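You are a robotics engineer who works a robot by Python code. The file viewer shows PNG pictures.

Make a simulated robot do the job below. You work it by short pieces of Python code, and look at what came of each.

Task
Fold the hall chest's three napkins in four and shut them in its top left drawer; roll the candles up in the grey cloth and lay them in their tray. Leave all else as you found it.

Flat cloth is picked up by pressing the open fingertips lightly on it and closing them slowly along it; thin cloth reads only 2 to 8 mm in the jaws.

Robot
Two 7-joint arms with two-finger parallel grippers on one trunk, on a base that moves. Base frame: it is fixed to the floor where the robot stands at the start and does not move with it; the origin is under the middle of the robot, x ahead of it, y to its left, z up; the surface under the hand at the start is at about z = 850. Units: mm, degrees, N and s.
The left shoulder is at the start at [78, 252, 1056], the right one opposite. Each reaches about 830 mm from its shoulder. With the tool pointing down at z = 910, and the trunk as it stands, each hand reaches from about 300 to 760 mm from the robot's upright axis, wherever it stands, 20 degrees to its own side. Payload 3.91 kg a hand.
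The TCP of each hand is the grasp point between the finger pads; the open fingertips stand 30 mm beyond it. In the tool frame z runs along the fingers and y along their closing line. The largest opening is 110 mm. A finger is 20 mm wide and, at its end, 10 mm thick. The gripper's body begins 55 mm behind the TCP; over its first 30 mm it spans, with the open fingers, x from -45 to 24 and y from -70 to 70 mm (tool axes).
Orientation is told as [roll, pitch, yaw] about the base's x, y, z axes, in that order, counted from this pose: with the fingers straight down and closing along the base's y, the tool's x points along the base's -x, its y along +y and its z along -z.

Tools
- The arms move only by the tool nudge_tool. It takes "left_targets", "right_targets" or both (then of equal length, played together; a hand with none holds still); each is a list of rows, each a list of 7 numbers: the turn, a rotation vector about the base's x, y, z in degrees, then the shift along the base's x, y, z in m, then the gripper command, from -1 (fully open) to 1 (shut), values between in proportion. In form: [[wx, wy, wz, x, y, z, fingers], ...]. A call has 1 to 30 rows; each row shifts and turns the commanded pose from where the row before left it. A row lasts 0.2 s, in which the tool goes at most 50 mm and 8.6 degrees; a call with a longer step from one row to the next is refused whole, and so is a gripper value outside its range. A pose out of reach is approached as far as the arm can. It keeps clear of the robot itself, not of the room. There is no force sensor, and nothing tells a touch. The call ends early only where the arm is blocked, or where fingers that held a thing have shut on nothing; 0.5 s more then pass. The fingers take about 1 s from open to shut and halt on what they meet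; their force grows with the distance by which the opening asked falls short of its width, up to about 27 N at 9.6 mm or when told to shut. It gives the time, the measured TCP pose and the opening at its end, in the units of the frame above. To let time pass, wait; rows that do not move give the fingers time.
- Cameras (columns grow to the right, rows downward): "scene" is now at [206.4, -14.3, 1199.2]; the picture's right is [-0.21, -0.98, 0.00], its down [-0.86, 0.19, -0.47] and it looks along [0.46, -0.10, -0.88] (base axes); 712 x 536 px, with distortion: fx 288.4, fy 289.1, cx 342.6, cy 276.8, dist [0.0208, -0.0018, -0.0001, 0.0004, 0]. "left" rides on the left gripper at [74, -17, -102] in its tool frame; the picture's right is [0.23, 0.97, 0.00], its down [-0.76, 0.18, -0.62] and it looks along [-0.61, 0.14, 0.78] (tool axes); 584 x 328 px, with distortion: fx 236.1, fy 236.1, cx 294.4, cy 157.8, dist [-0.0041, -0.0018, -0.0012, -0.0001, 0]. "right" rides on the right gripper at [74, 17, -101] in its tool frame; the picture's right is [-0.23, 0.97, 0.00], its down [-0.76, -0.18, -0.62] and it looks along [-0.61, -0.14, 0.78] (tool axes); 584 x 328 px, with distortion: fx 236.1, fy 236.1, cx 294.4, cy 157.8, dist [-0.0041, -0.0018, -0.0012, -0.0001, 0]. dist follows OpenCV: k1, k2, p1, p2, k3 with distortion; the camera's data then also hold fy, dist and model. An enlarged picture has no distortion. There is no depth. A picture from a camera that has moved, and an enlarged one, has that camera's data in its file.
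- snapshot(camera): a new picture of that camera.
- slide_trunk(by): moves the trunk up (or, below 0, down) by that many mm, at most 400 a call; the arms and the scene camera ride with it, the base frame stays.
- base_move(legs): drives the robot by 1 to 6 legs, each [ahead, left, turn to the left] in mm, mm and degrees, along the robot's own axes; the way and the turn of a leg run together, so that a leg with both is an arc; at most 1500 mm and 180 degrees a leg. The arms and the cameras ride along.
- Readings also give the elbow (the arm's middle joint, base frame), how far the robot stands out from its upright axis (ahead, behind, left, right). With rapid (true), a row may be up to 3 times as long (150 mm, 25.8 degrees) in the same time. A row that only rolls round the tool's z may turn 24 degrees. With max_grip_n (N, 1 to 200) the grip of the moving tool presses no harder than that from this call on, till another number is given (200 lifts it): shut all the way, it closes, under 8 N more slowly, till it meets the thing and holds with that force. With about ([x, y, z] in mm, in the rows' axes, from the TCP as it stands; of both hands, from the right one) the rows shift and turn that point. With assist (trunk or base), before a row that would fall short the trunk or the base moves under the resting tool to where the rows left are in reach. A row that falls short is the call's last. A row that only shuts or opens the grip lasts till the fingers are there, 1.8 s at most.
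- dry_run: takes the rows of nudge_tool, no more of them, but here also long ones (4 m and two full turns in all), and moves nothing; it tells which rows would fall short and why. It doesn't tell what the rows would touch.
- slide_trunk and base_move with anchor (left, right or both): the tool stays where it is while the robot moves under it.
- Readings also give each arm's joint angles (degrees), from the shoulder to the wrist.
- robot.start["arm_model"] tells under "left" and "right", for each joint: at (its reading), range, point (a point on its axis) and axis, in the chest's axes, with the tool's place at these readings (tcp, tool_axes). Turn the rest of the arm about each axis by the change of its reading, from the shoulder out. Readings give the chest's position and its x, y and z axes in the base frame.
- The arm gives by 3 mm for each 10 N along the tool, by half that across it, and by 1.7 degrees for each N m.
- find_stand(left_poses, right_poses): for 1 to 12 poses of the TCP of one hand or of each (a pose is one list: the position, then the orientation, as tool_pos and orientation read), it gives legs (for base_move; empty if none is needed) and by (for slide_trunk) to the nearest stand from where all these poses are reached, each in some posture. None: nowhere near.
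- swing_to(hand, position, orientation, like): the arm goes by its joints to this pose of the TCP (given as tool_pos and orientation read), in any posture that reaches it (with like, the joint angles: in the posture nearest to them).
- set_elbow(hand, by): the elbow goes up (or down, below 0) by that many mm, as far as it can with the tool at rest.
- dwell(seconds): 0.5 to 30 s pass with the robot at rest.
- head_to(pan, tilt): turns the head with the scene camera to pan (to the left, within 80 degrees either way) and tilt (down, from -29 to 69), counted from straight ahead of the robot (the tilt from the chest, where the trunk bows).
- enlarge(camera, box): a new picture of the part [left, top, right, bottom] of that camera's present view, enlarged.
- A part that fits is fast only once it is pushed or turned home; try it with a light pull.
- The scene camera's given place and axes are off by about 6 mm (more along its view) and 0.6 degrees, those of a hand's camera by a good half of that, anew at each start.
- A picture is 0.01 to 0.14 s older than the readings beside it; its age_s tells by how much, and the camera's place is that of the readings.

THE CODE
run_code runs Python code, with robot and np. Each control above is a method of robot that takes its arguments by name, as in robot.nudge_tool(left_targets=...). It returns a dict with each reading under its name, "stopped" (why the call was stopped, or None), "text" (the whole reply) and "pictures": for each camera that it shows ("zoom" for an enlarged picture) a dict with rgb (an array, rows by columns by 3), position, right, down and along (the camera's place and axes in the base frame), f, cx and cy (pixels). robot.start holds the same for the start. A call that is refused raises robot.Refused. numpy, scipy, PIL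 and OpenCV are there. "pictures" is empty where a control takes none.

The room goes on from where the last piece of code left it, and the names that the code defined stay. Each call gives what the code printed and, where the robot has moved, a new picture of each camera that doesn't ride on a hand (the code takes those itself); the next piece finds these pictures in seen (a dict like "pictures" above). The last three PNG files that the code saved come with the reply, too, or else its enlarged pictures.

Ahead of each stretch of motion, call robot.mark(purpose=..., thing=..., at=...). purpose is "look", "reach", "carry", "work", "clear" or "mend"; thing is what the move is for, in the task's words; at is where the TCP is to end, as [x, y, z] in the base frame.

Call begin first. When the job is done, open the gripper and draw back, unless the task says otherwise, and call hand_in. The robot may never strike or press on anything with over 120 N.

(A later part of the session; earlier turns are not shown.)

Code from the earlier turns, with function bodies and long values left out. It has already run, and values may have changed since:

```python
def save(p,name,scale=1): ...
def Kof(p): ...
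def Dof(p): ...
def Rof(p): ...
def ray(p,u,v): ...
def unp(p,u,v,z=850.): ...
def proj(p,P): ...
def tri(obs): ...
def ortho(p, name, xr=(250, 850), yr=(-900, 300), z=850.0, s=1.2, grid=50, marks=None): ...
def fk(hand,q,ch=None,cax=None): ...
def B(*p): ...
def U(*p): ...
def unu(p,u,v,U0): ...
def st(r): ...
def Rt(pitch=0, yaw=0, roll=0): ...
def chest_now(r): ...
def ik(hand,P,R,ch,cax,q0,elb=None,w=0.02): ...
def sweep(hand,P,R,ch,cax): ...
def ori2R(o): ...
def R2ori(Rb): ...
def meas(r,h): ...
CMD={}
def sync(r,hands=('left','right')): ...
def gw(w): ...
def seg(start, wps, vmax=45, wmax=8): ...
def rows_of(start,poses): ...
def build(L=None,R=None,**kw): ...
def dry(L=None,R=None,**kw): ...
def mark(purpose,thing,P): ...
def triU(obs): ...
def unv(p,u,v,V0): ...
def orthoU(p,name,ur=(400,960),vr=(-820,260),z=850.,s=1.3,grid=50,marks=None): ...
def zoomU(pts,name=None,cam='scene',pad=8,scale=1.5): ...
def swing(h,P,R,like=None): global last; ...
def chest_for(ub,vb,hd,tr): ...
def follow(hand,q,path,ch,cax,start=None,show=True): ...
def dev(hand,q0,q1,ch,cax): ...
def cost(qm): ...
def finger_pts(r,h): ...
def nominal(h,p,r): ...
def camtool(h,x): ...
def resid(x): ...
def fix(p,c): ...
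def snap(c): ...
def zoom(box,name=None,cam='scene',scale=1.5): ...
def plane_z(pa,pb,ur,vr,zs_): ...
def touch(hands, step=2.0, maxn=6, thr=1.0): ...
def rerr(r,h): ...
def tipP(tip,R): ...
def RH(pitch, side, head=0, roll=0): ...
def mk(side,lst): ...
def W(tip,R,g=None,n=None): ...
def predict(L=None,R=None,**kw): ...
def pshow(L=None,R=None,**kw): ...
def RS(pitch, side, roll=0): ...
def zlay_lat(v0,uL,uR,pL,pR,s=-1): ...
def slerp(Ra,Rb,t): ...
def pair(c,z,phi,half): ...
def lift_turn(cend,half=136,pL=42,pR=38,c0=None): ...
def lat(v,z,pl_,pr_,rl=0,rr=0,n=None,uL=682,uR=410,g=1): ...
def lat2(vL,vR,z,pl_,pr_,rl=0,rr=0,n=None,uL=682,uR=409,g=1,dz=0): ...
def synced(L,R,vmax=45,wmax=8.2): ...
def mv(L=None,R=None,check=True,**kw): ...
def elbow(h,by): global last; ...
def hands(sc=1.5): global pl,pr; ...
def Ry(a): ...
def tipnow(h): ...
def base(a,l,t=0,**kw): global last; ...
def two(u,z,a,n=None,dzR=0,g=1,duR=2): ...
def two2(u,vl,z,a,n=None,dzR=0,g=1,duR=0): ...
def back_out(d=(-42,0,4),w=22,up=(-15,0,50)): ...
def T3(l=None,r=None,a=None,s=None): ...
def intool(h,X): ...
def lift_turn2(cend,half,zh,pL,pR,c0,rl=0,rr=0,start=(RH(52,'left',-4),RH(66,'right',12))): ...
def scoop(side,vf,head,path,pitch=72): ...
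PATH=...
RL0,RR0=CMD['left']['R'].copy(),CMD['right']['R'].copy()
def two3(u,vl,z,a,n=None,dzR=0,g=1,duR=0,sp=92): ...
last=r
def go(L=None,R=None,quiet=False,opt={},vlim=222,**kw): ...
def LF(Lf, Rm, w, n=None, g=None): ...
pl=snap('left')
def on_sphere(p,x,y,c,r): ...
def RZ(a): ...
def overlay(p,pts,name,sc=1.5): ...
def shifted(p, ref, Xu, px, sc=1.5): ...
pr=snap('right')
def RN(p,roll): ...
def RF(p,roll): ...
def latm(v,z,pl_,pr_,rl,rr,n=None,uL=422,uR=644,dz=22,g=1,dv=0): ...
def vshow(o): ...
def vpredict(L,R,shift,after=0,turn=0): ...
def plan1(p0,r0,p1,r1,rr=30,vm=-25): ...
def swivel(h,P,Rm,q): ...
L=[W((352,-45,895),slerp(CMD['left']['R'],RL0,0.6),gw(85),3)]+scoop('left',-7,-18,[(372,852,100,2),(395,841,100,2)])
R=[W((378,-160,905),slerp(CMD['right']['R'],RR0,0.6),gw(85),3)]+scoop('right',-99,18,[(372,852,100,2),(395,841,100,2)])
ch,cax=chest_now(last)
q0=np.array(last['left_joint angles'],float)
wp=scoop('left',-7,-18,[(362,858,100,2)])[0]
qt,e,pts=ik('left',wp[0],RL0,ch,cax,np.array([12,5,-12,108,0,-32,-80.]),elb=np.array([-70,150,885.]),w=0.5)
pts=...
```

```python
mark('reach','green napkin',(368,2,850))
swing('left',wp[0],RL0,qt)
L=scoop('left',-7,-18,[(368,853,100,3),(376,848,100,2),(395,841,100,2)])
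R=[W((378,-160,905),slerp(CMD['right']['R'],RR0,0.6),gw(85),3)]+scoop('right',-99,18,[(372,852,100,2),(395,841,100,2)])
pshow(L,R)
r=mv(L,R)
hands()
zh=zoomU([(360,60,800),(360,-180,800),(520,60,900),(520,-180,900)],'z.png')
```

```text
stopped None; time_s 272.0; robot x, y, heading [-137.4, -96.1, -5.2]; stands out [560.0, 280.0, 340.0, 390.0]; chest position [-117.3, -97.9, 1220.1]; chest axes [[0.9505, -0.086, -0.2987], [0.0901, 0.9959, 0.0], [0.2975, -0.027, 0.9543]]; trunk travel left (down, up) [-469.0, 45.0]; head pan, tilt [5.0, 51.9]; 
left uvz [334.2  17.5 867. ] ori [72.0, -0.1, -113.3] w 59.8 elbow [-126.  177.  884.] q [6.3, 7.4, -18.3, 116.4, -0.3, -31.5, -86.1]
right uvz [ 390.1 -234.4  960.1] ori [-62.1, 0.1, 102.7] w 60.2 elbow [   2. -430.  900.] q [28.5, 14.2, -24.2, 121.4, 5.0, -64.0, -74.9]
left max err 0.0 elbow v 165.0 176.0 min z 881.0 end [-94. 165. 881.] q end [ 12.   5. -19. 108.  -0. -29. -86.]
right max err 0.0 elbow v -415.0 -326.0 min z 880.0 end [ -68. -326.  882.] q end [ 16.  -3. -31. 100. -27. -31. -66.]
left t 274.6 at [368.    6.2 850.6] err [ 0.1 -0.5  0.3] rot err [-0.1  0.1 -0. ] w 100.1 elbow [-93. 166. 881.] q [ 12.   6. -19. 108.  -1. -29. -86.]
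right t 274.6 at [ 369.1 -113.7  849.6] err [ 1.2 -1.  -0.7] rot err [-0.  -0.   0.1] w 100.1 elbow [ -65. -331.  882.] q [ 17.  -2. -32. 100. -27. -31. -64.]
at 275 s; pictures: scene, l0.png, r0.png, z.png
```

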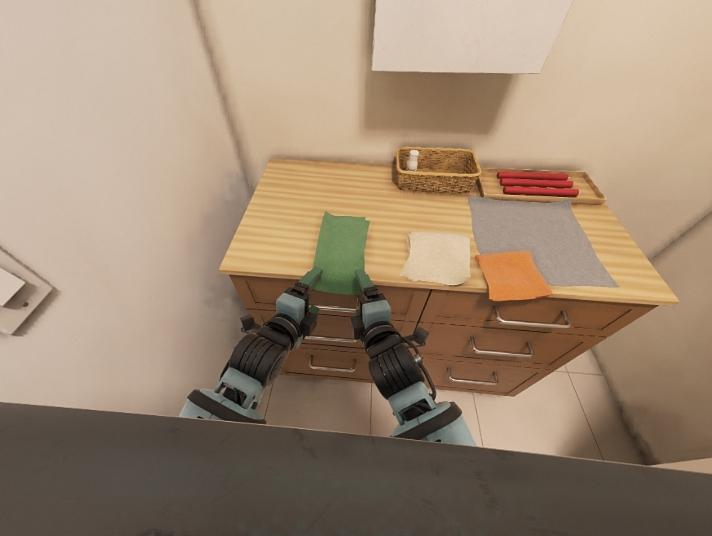

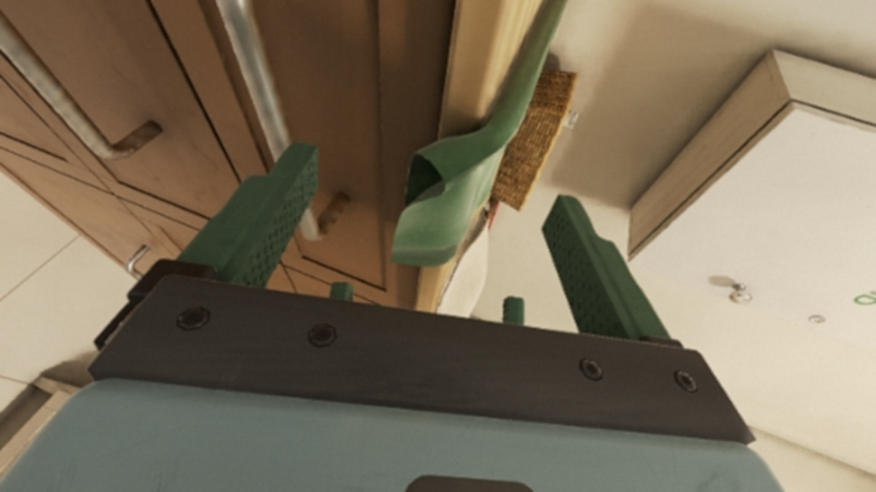

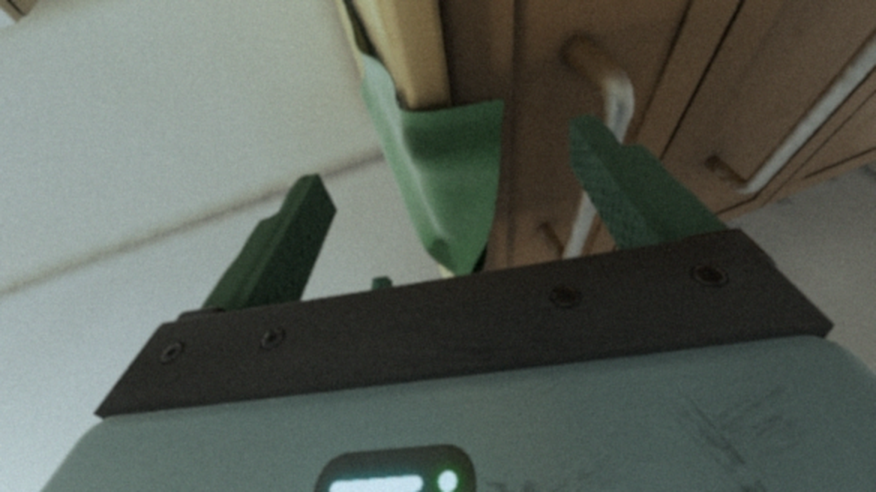

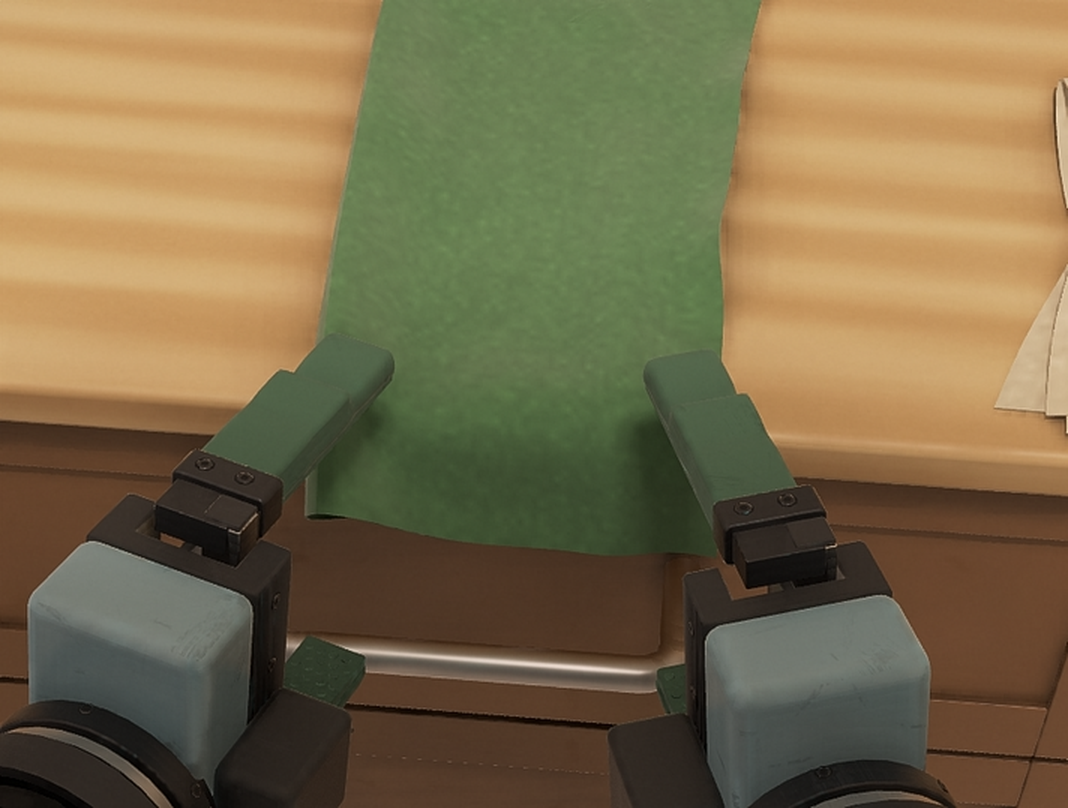

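```python
zr=zoom((220,20,400,190),'zr.png','right'); zl=zoom((220,60,380,190),'zl.png','left')
print(triU([(pr,503/1.5,101/1.5),(pl,392/1.5,262/1.5)]), triU([(pl,417/1.5,152/1.5),(pr,465/1.5,272/1.5)]))
```

```text
(array([ 412.3, -114.9,  808.2]), array([2.7, 2.7])) (array([404.3,   5. , 830.3]), array([4.1, 4.1]))
at 275 s; pictures: zr.png, zl.png
```

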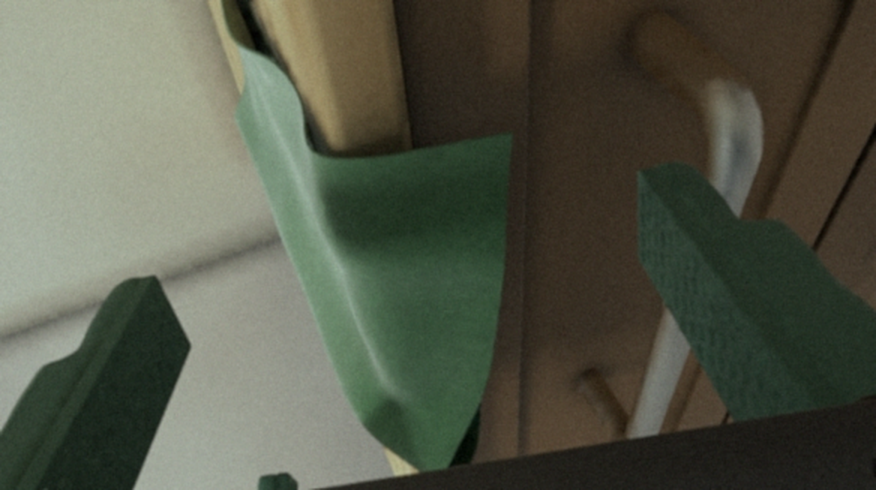

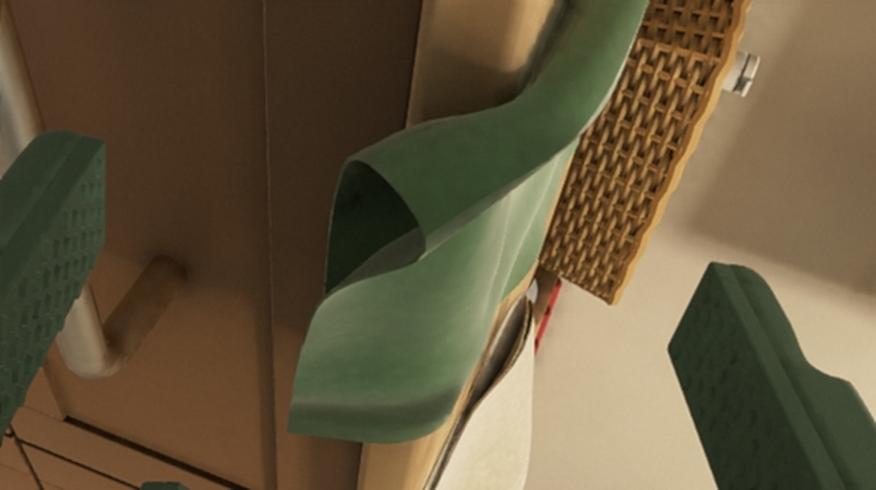

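```python
P2=[(444,841,100,3),(445,845,90,1)]+PATH[2:]
mark('reach','green napkin',(390,0,862))
r=mv(scoop('left',-7,-18,P2),scoop('right',-98,18,P2))
hands()
zh=zoomU([(360,60,800),(360,-180,800),(680,60,900),(680,-180,900)],'z.png')
```

```text
left t 278.5 at [390.6  -1.1 862.1] err [ 0.7 -0.7 -0.2] rot err [ 0. -0. -0.] w 2.1 elbow [-70. 158. 881.] q [ 16.   4. -19. 106.  -0. -31. -86.]
right t 278.5 at [ 390.8 -105.   862.1] err [ 0.9 -0.4 -0.2] rot err [-0.1  0.2  0.1] w 2.1 elbow [ -40. -324.  885.] q [ 21.  -4. -32.  97. -26. -33. -65.]
at 279 s; pictures: scene, l0.png, r0.png, z.png
```

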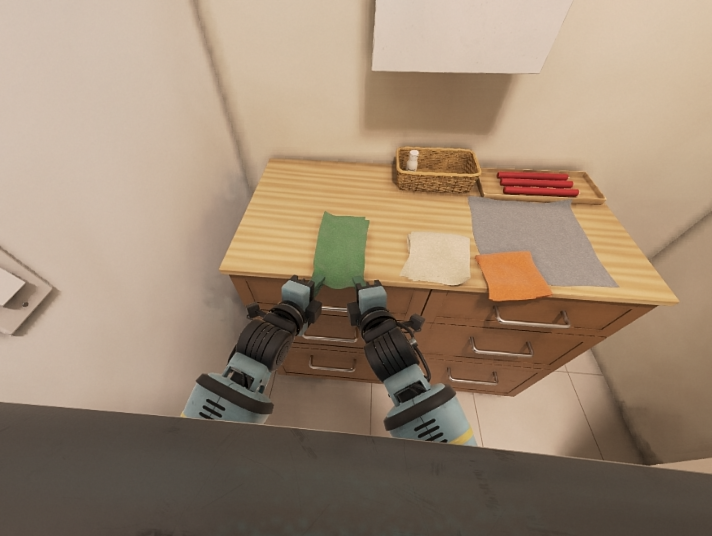

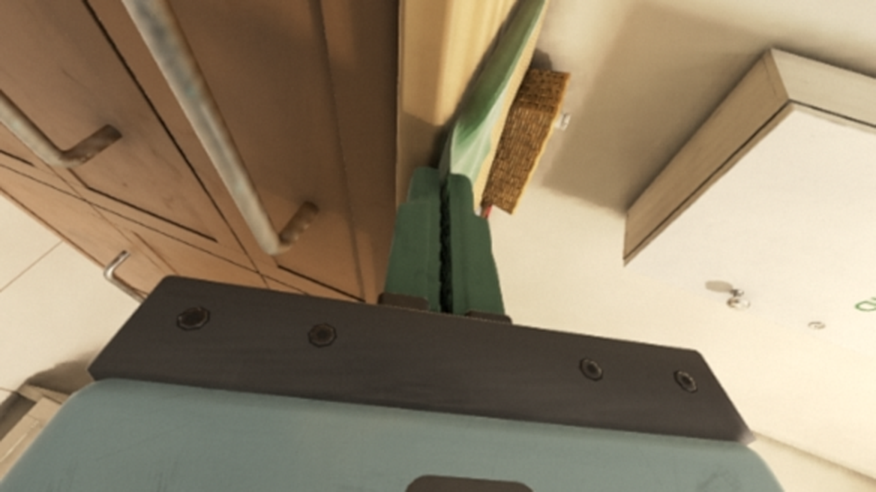

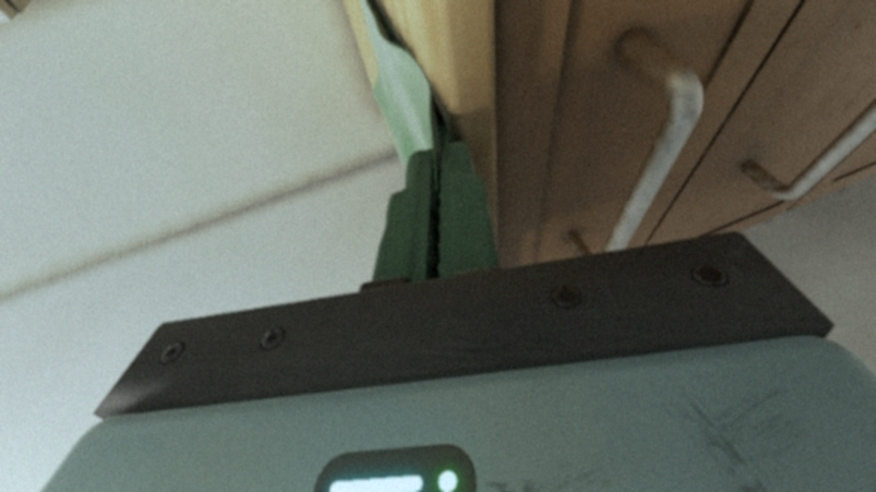

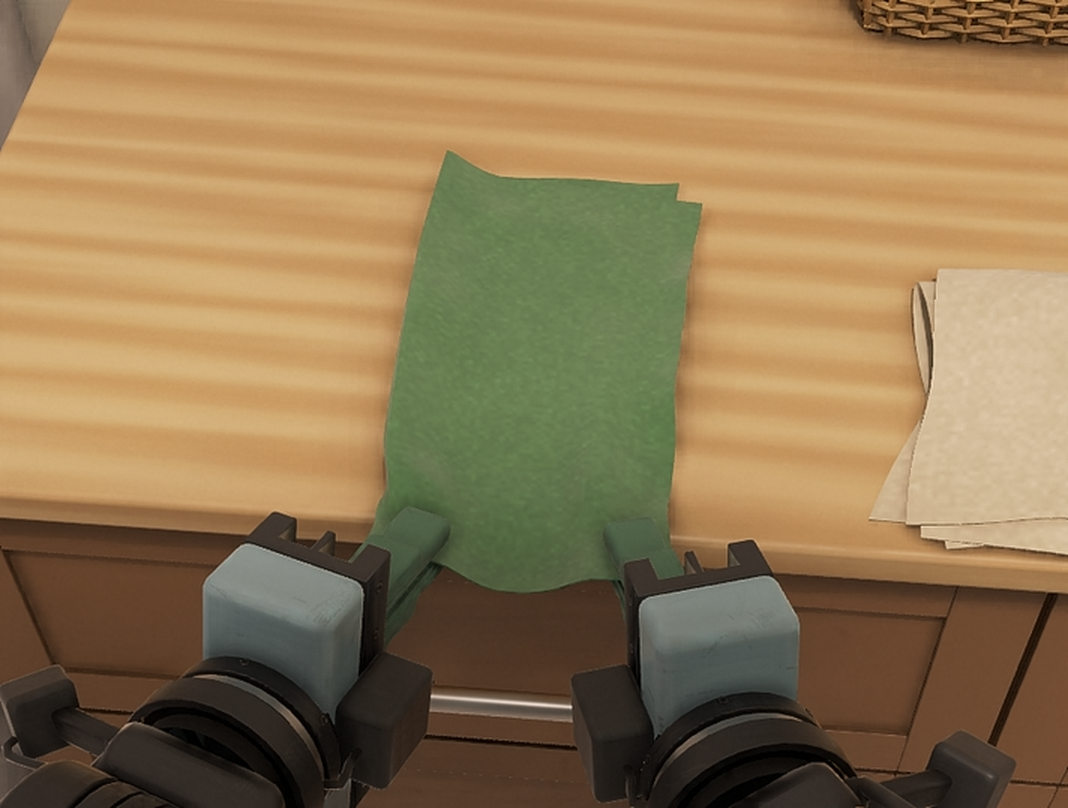

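```python
print(tipnow('left'),tipnow('right'))
SP=tipnow('left')[1]-tipnow('right')[1]
T=[two3(408,-10,885,6,2,sp=SP),two3(385,-14,960,18,3,sp=SP),two3(355,-18,1040,28,3,sp=SP),two3(335,-20,1075,32,3,sp=SP)]
Lq=[t[0] for t in T];Rq=[t[1] for t in T]
pshow(Lq,Rq)
mark('work','green napkin',Lq[-1][0])
r=mv(Lq,Rq)
zh=zoomU([(330,80,800),(330,-200,800),(500,80,1080),(500,-200,1080)],'z.png')
hands()
```

```text
[417.          -9.27443787 853.        ] [417.         -95.72556213 853.        ]
left max err 0.0 elbow v 101.0 231.0 min z 881.0 end [150. 231. 997.] q end [  61.   18.  -33.  133.   34. -112.  -43.]
right max err 16.0 elbow v -327.0 -233.0 min z 886.0 end [  69. -233.  948.] q end [  43.  -20.  -27.  127.   -9. -112.  -77.]
Traceback (most recent call last):
  File "code153", line 7, in <module>
    r=mv(Lq,Rq)
  File "code59", line 20, in mv
    return go(L,R,**kw)
  File "code96", line 11, in go
    return go1(L,R,quiet,opt,vlim,**kw)
  File "code41", line 15, in go
    raise RuntimeError('left elbow would reach v=%.0f; nothing moved'%o['E'][:,1].max())
RuntimeError: left elbow would reach v=231; nothing moved
at 279 s; pictures: scene
```

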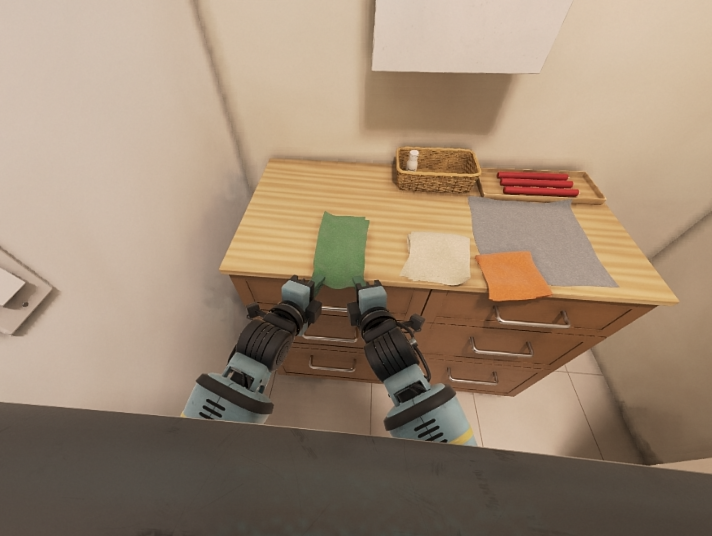

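```python
for (u,z_,a) in [(305,1055,18),(305,1055,22),(320,1065,20)]:
    T=[two3(408,-10,885,5,2,sp=SP),two3(375,-20,955,12,3,sp=SP),two3(335,-32,1020,a-2,3,sp=SP),two3(u,-38,z_,a,3,sp=SP)]
    Lq=[t[0] for t in T];Rq=[t[1] for t in T]
    print(u,z_,a); pshow(Lq,Rq)
```

```text
305 1055 18
left max err 13.0 elbow v 98.0 158.0 min z 881.0 end [ 63. 147. 917.] q end [  40.    3.  -32.  141.    2. -106.  -66.]
right max err 0.0 elbow v -327.0 -271.0 min z 886.0 end [  16. -271.  909.] q end [  32.  -12.  -35.  138.  -14. -103.  -78.]
305 1055 22
left max err 6.5 elbow v 84.0 158.0 min z 881.0 end [ 61. 121. 917.] q end [  40.   -1.  -29.  141.    2. -111.  -70.]
right max err 0.0 elbow v -327.0 -263.0 min z 886.0 end [  29. -263.  917.] q end [  34.  -14.  -33.  137.  -13. -108.  -78.]
320 1065 20
left max err 0.0 elbow v 76.0 158.0 min z 881.0 end [ 42.  76. 915.] q end [  36.  -10.  -24.  141.   -4. -109.  -82.]
right max err 0.0 elbow v -327.0 -262.0 min z 886.0 end [  39. -262.  921.] q end [  36.  -14.  -32.  135.  -12. -106.  -79.]
at 279 s; pictures: none, as the robot has not moved
```

```python
T=[two3(408,-10,885,5,2,sp=SP),two3(378,-20,955,12,3,sp=SP),two3(345,-32,1025,17,3,sp=SP),two3(325,-38,1068,19,3,sp=SP)]
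Lq=[t[0] for t in T];Rq=[t[1] for t in T]
pshow(Lq,Rq)
mark('work','green napkin',Lq[-1][0])
r=mv(Lq,Rq)
zh=zoomU([(330,80,800),(330,-200,800),(500,80,1080),(500,-200,1080)],'z.png')
hands()
```

```text
left max err 0.0 elbow v 78.0 158.0 min z 881.0 end [ 44.  78. 915.] q end [  37.   -9.  -24.  140.   -4. -107.  -82.]
right max err 0.0 elbow v -327.0 -265.0 min z 886.0 end [  42. -265.  922.] q end [  37.  -14.  -32.  135.  -12. -105.  -79.]
left t 281.2 at [ 302.7  -28.9 1085.4] err [ 0.3  0.3 -0.2] rot err [ 0.1  0.1 -0. ] w 2.1 elbow [ 45.  77. 915.] q [  37.   -9.  -24.  140.   -4. -108.  -82.]
right t 281.2 at [ 303.1 -133.8 1085. ] err [ 0.7 -0.5 -0.6] rot err [-0.2 -0.1 -0.1] w 2.1 elbow [  53. -281.  922.] q [  39.  -11.  -33.  135.  -10. -106.  -75.]
at 284 s; pictures: scene, z.png, l0.png, r0.png
```

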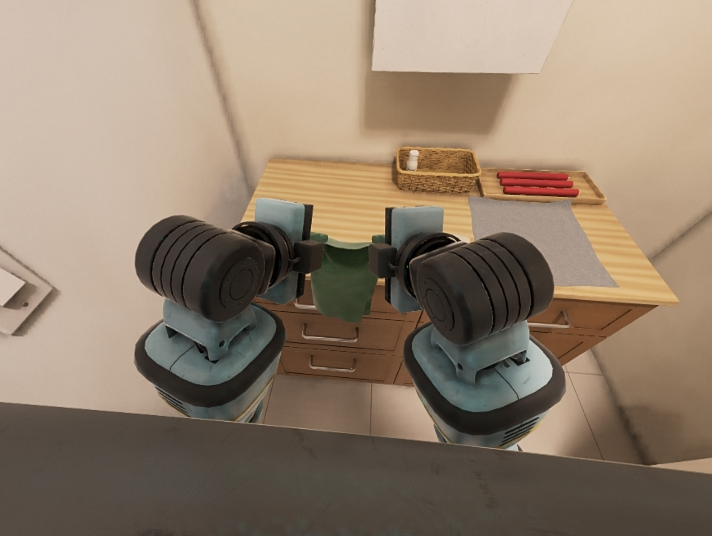

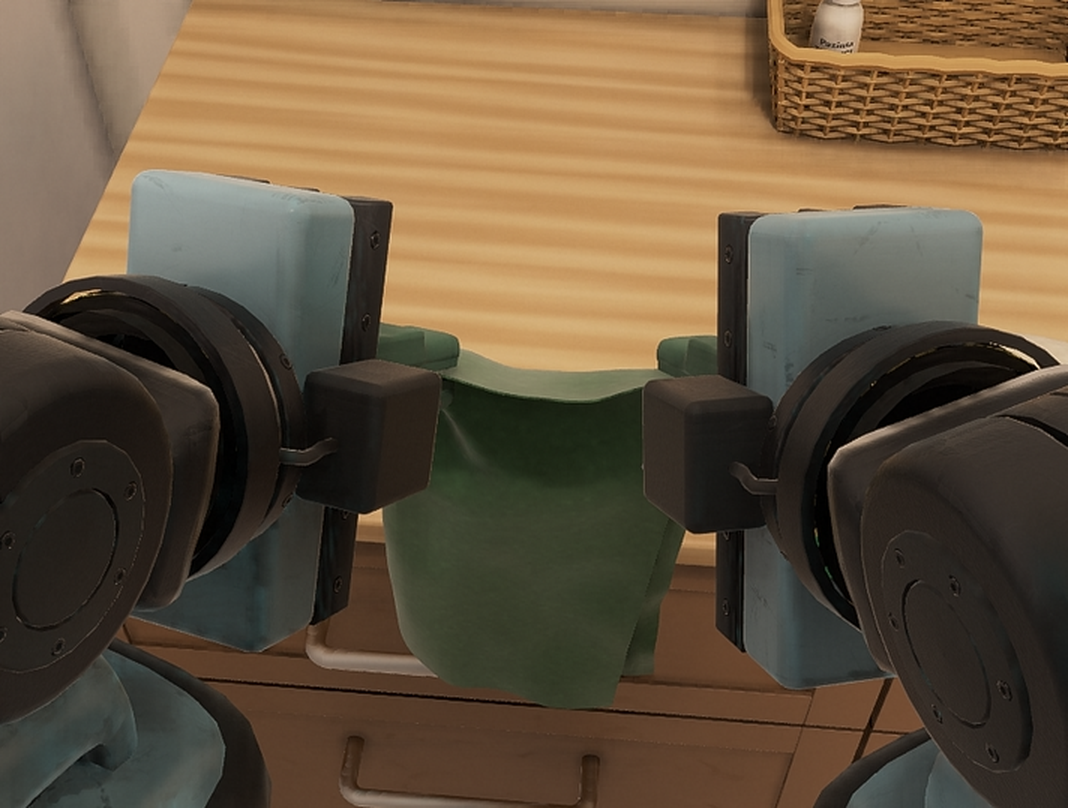

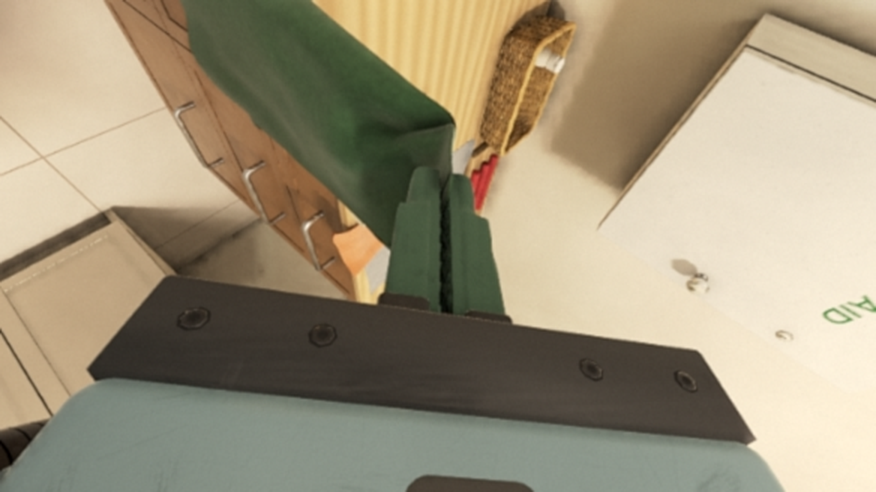

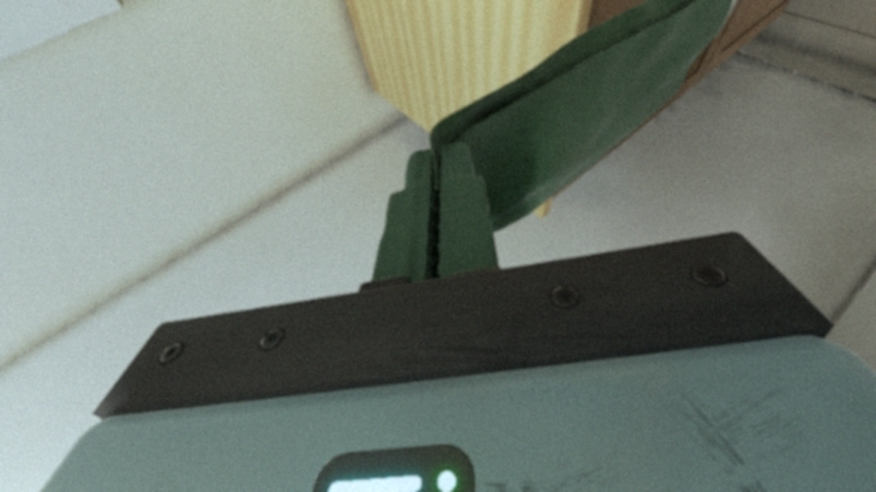

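```python
T=[two3(350,-38,1010,20,2,sp=SP),two3(420,-38,970,22,3,sp=SP),two3(500,-38,945,23,3,sp=SP),two3(578,-38,923,23,4,sp=SP)]
Lq=[t[0] for t in T];Rq=[t[1] for t in T]
pshow(Lq,Rq)
mark('work','green napkin',Lq[-1][0])
r=mv(Lq,Rq)
zh=zoomU([(370,40,780),(370,-200,780),(620,40,930),(620,-200,930)],'z.png')
hands()
```

```text
left max err 0.0 elbow v 88.0 102.0 min z 898.0 end [136. 100. 971.] q end [ 55.  -7. -12.  75.   9. -63. -89.]
right max err 0.0 elbow v -309.0 -293.0 min z 905.0 end [ 146. -302.  983.] q end [ 58.  -8. -20.  70.   7. -60. -81.]
left t 286.4 at [556.7 -29.2 941.8] err [ 0.  -0.  -0.3] rot err [ 0.  -0.1  0.2] w 2.1 elbow [136. 100. 971.] q [ 55.  -6. -12.  75.   9. -63. -89.]
right t 286.4 at [ 557.5 -133.8  941.3] err [ 0.9 -0.5 -0.8] rot err [-0.1 -0.  -0. ] w 2.1 elbow [ 147. -303.  983.] q [ 58.  -8. -20.  70.   7. -60. -80.]
at 287 s; pictures: scene, z.png, l0.png, r0.png
```

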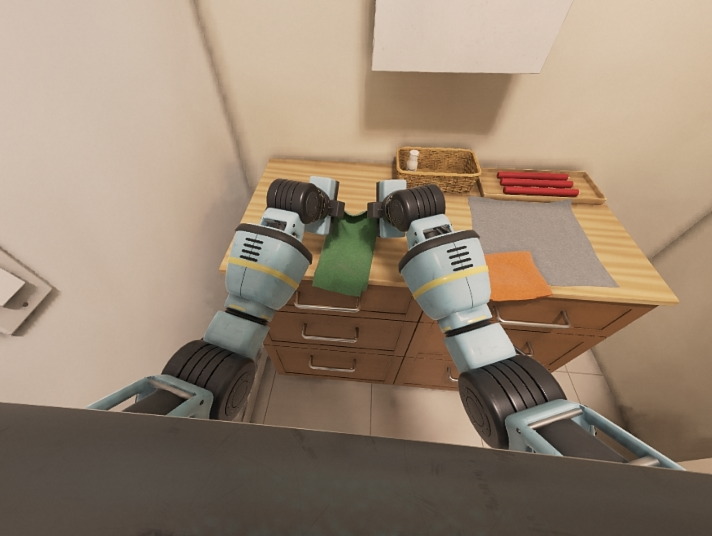

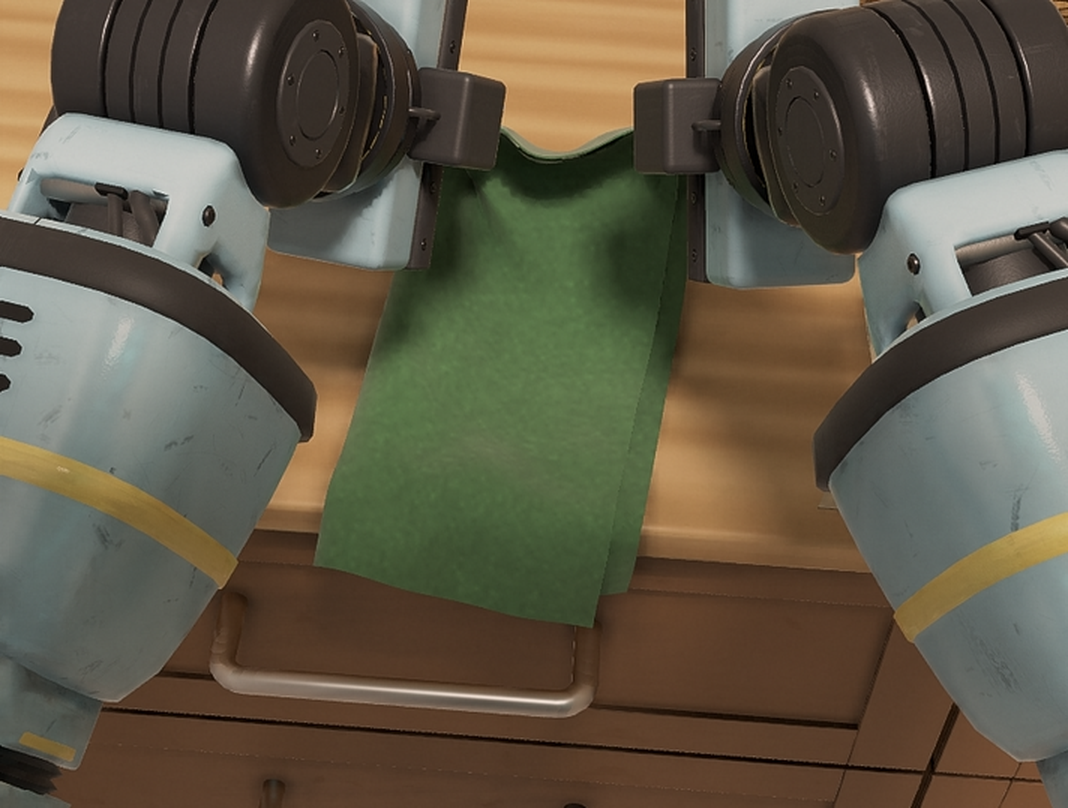

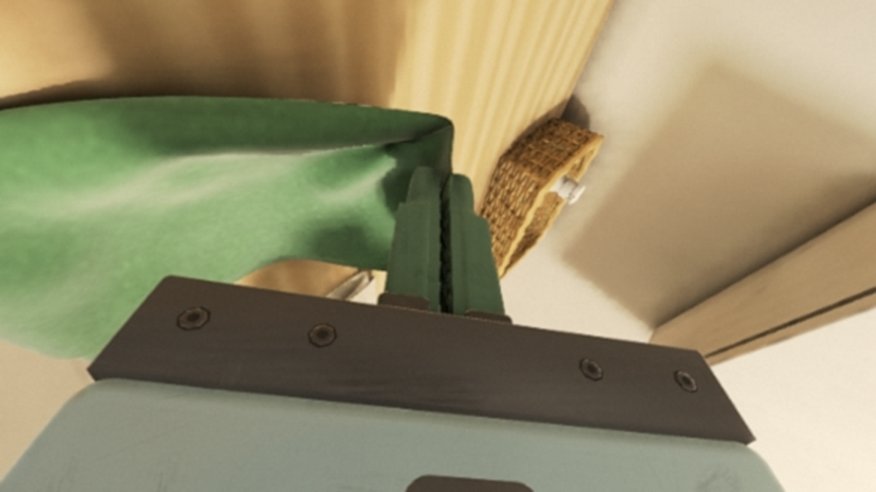

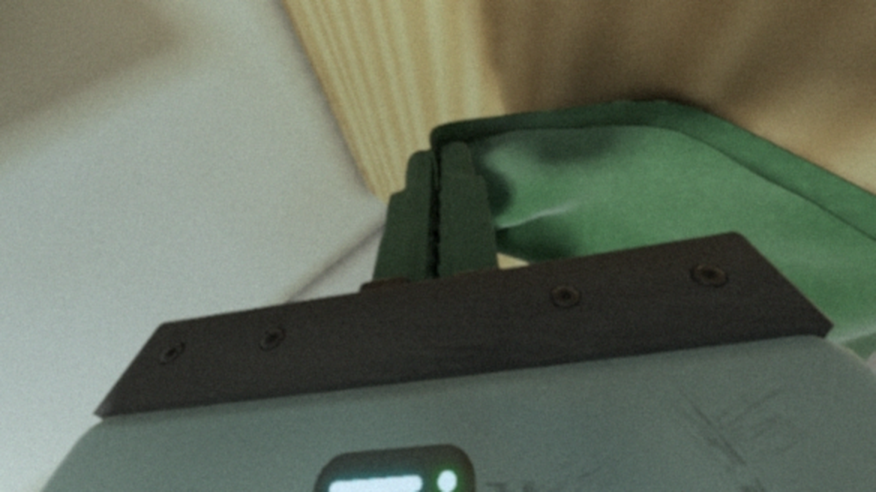

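```python
print([U(unp(zh,x/1.5,y/1.5,z_)).round(1) for x,y,z_ in [(315,565,850),(315,565,840),(593,627,850),(593,627,830),(628,592,850),(628,592,840),(322,510,852),(640,535,850),(375,345,852),(672,380,851),(700,533,848.4),(290,507,848.4)]])
```

```text
[array([402.2,   2.8, 850. ]), array([409.4,   4.8, 840. ]), array([ 382.5, -108. ,  850. ]), array([ 396.1, -108.2,  830. ]), array([ 400.1, -120.7,  850. ]), array([ 407.3, -121.1,  840. ]), array([428.3,   3.8, 852. ]), array([ 428.5, -124.4,  850. ]), array([521.1,  -5.4, 852. ]), array([ 512.8, -135.2,  851. ]), array([ 432.9, -148.5,  848.4]), array([431.4,  17.7, 848.4])]
at 287 s; pictures: none, as the robot has not moved
```

```python
T=[two3(u,vl,z_,a,n,dz,1,du,sp=SP) for u,vl,z_,a,n,dz,du in [(555,-34,932,22,1,0,0),(515,-28,935,22,3,0,0),(468,-20,917,22,3,-2,0),(438,-15,894,24,2,-4,-2),(423,-13,877,26,2,-5,-3)]]
Lq=[t[0] for t in T];Rq=[t[1] for t in T]
pshow(Lq,Rq)
mark('work','green napkin',Lq[-1][0])
r=mv(Lq,Rq)
zh=zoomU([(370,60,800),(370,-180,800),(600,60,900),(600,-180,900)],'z.png')
hands()
```

```text
left max err 0.0 elbow v 104.0 125.0 min z 894.0 end [  5. 125. 894.] q end [ 29.  -2. -15. 109.   7. -74. -87.]
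right max err 0.0 elbow v -305.0 -303.0 min z 903.0 end [  22. -305.  903.] q end [ 32.  -7. -28. 101.  -4. -70. -74.]
left t 289.7 at [402.6  -4.6 898.3] err [-0.  -0.4  1.1] rot err [-0.  0. -0.] w 2.1 elbow [  5. 124. 894.] q [ 29.  -2. -15. 109.   7. -74. -87.]
right t 289.7 at [ 399.6 -109.7  892.2] err [-0.  -1.4 -0. ] rot err [-0.1 -0.   0. ] w 2.1 elbow [  22. -305.  904.] q [ 32.  -7. -28. 101.  -4. -70. -74.]
at 290 s; pictures: scene, z.png, l0.png, r0.png
```

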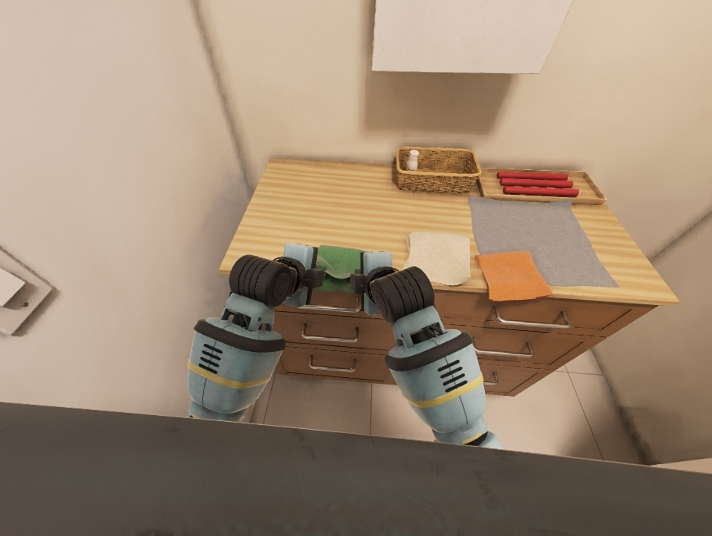

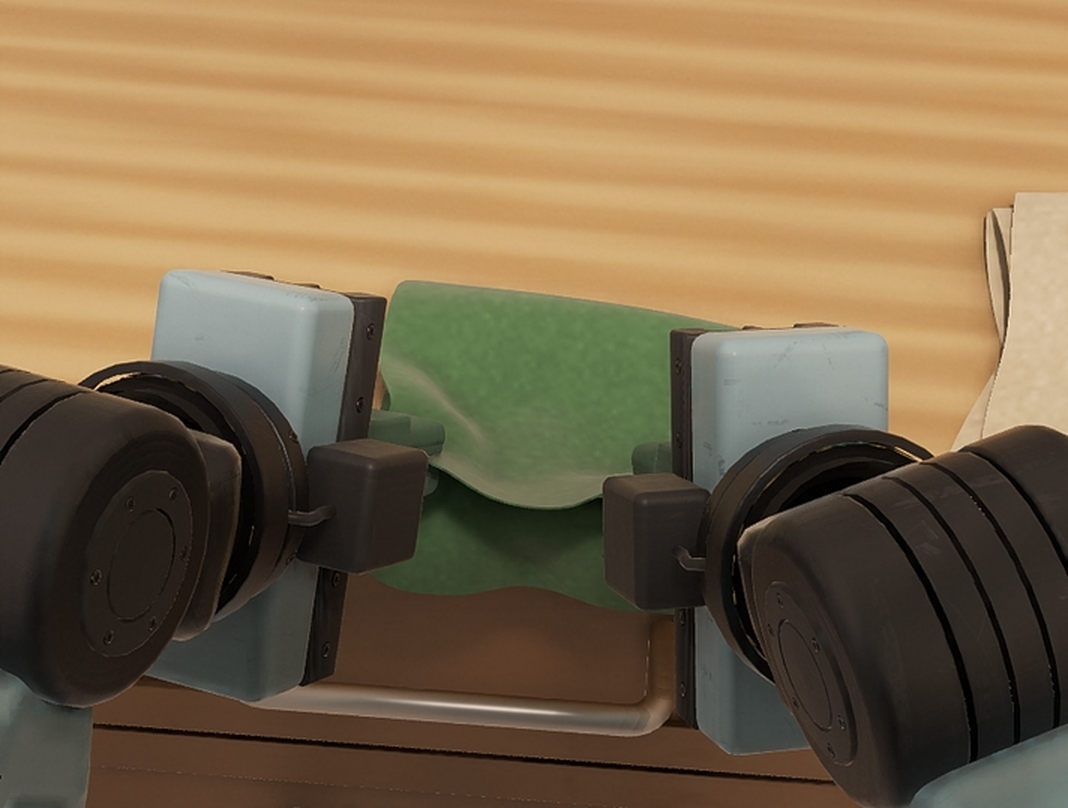

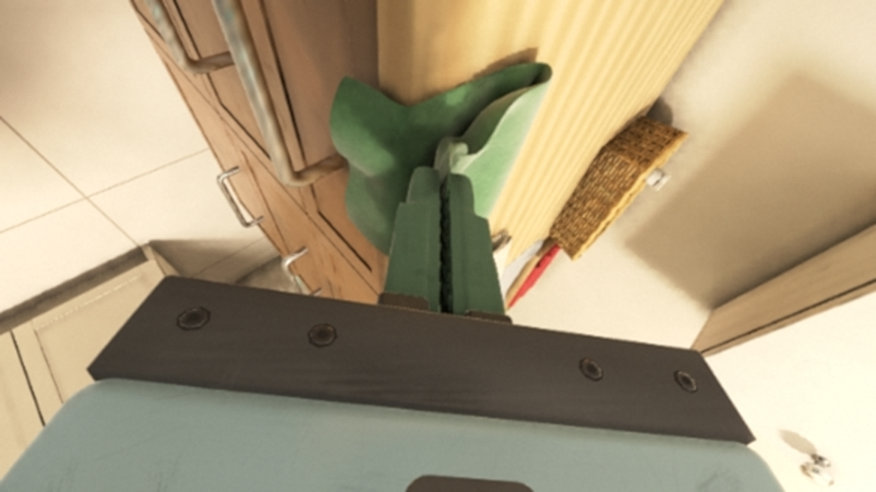

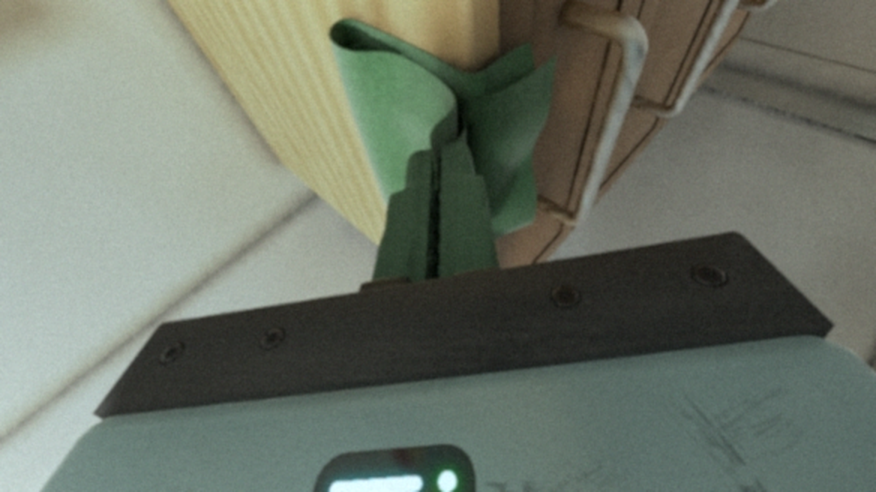

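```python
L,R=back_out(d=(-48,0,4),up=(-18,0,25))
pshow(L,R)
mark('clear','green napkin',L[-1][0])
r=mv(L,R)
zh=zoomU([(370,60,760),(370,-180,760),(600,60,900),(600,-180,900)],'z.png')
hands()
```

```text
left max err 0.0 elbow v 123.0 126.0 min z 885.0 end [-34. 123. 885.] q end [ 22.  -2. -17. 125.   5. -82. -85.]
right max err 0.0 elbow v -308.0 -303.0 min z 893.0 end [ -16. -303.  893.] q end [ 26.  -7. -32. 116.  -8. -80. -73.]
left t 291.8 at [339.7  -4.8 929.5] err [-0.2 -0.2 -0.2] rot err [ 0.   0.1 -0.1] w 22.0 elbow [-34. 122. 885.] q [ 22.  -2. -17. 125.   4. -82. -85.]
right t 291.8 at [ 337.3 -108.5  923.5] err [ 0.3 -0.7 -1.2] rot err [-0.2  0.1 -0.1] w 22.0 elbow [  -7. -317.  893.] q [ 27.  -4. -34. 116.  -7. -80. -70.]
at 292 s; pictures: scene, z.png, l0.png, r0.png
```

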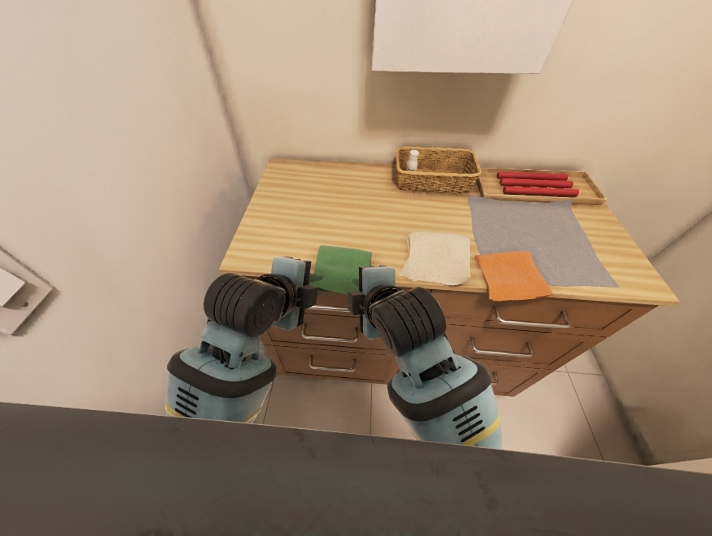

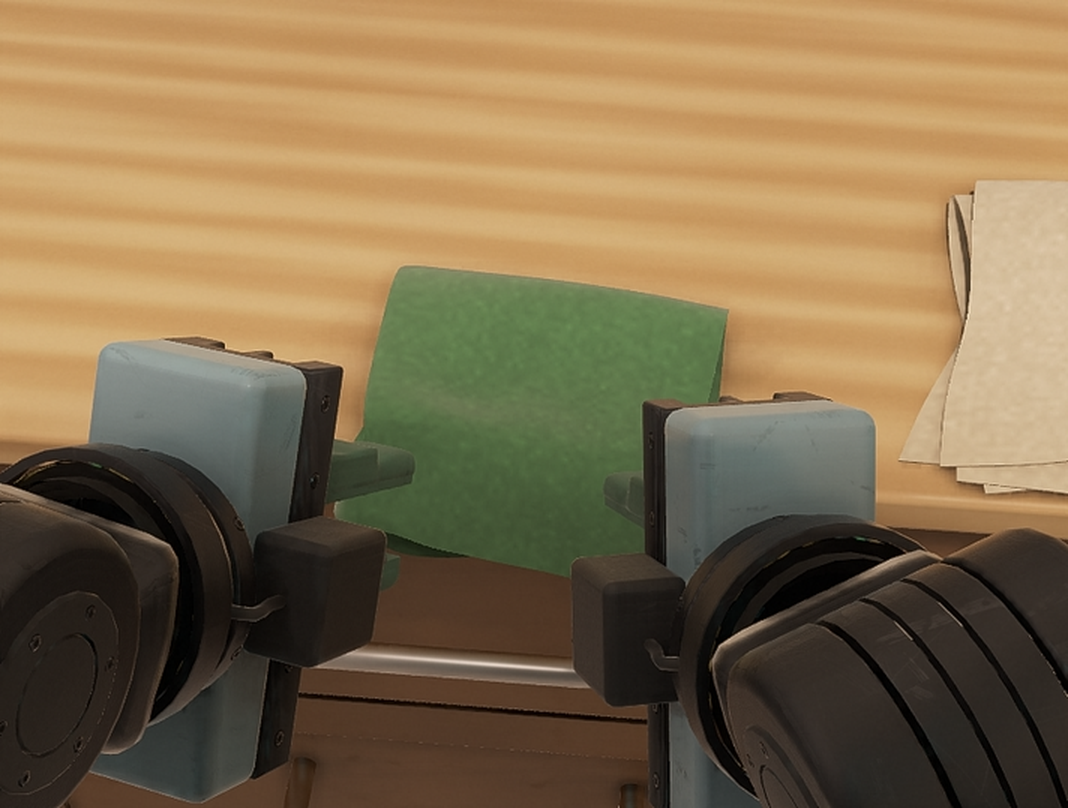

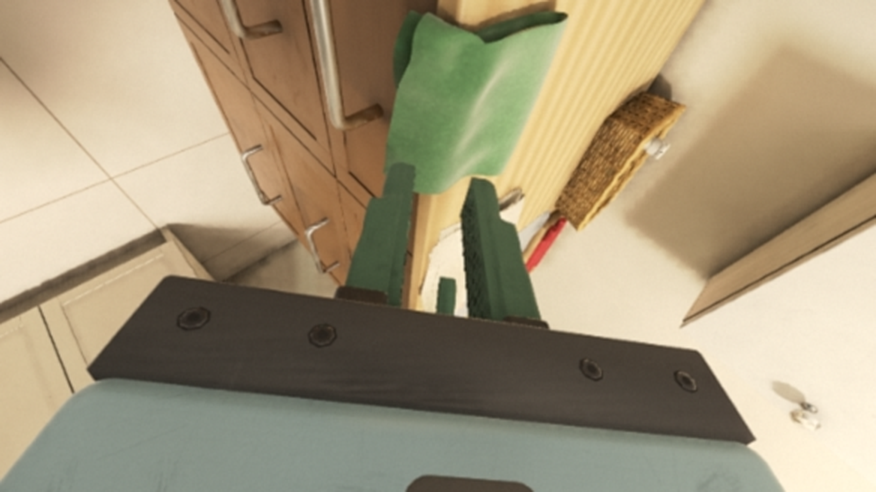

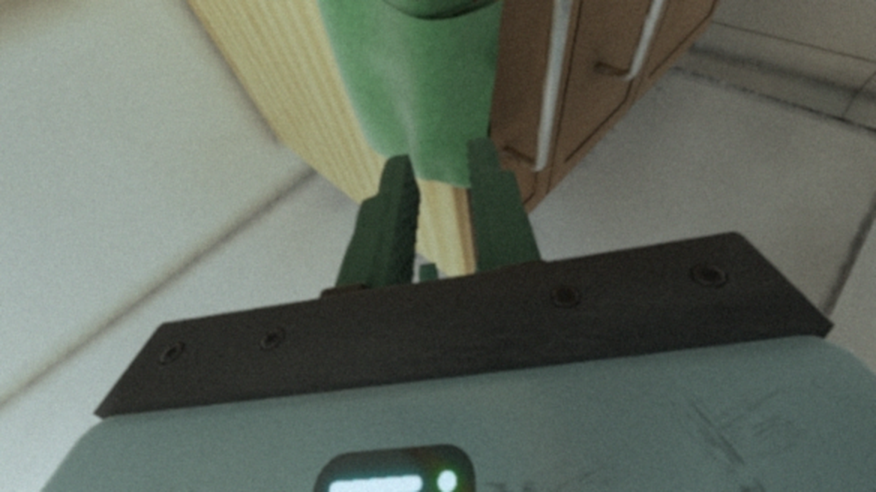

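```python
print('crease',[U(unp(zh,x/1.5,y/1.5,z_)).round(1) for x,y,z_ in [(400,267,865),(727,310,862)]])
print('end',triU([(zh,337/1.5,515/1.5),(pl,424/1.5,14/1.5)]), [U(unp(zh,x/1.5,y/1.5,z_)).round(1) for x,y,z_ in [(440,556,825),(560,575,815)]])
zl=zoom((190,0,350,100),'zl.png','left'); zr=zoom((290,0,450,130),'zr.png','right'); zs=zoom((295,285,375,330),'z.png')
```

```text
crease [array([516.8,  -1.3, 865. ]), array([ 508., -130.,  862.])]
end (array([417.4,  10.7, 832.7]), array([0.6, 0.6])) [array([408.2, -28.8, 825. ]), array([410.5, -73.6, 815. ])]
at 292 s; pictures: zl.png, zr.png, z.png
```

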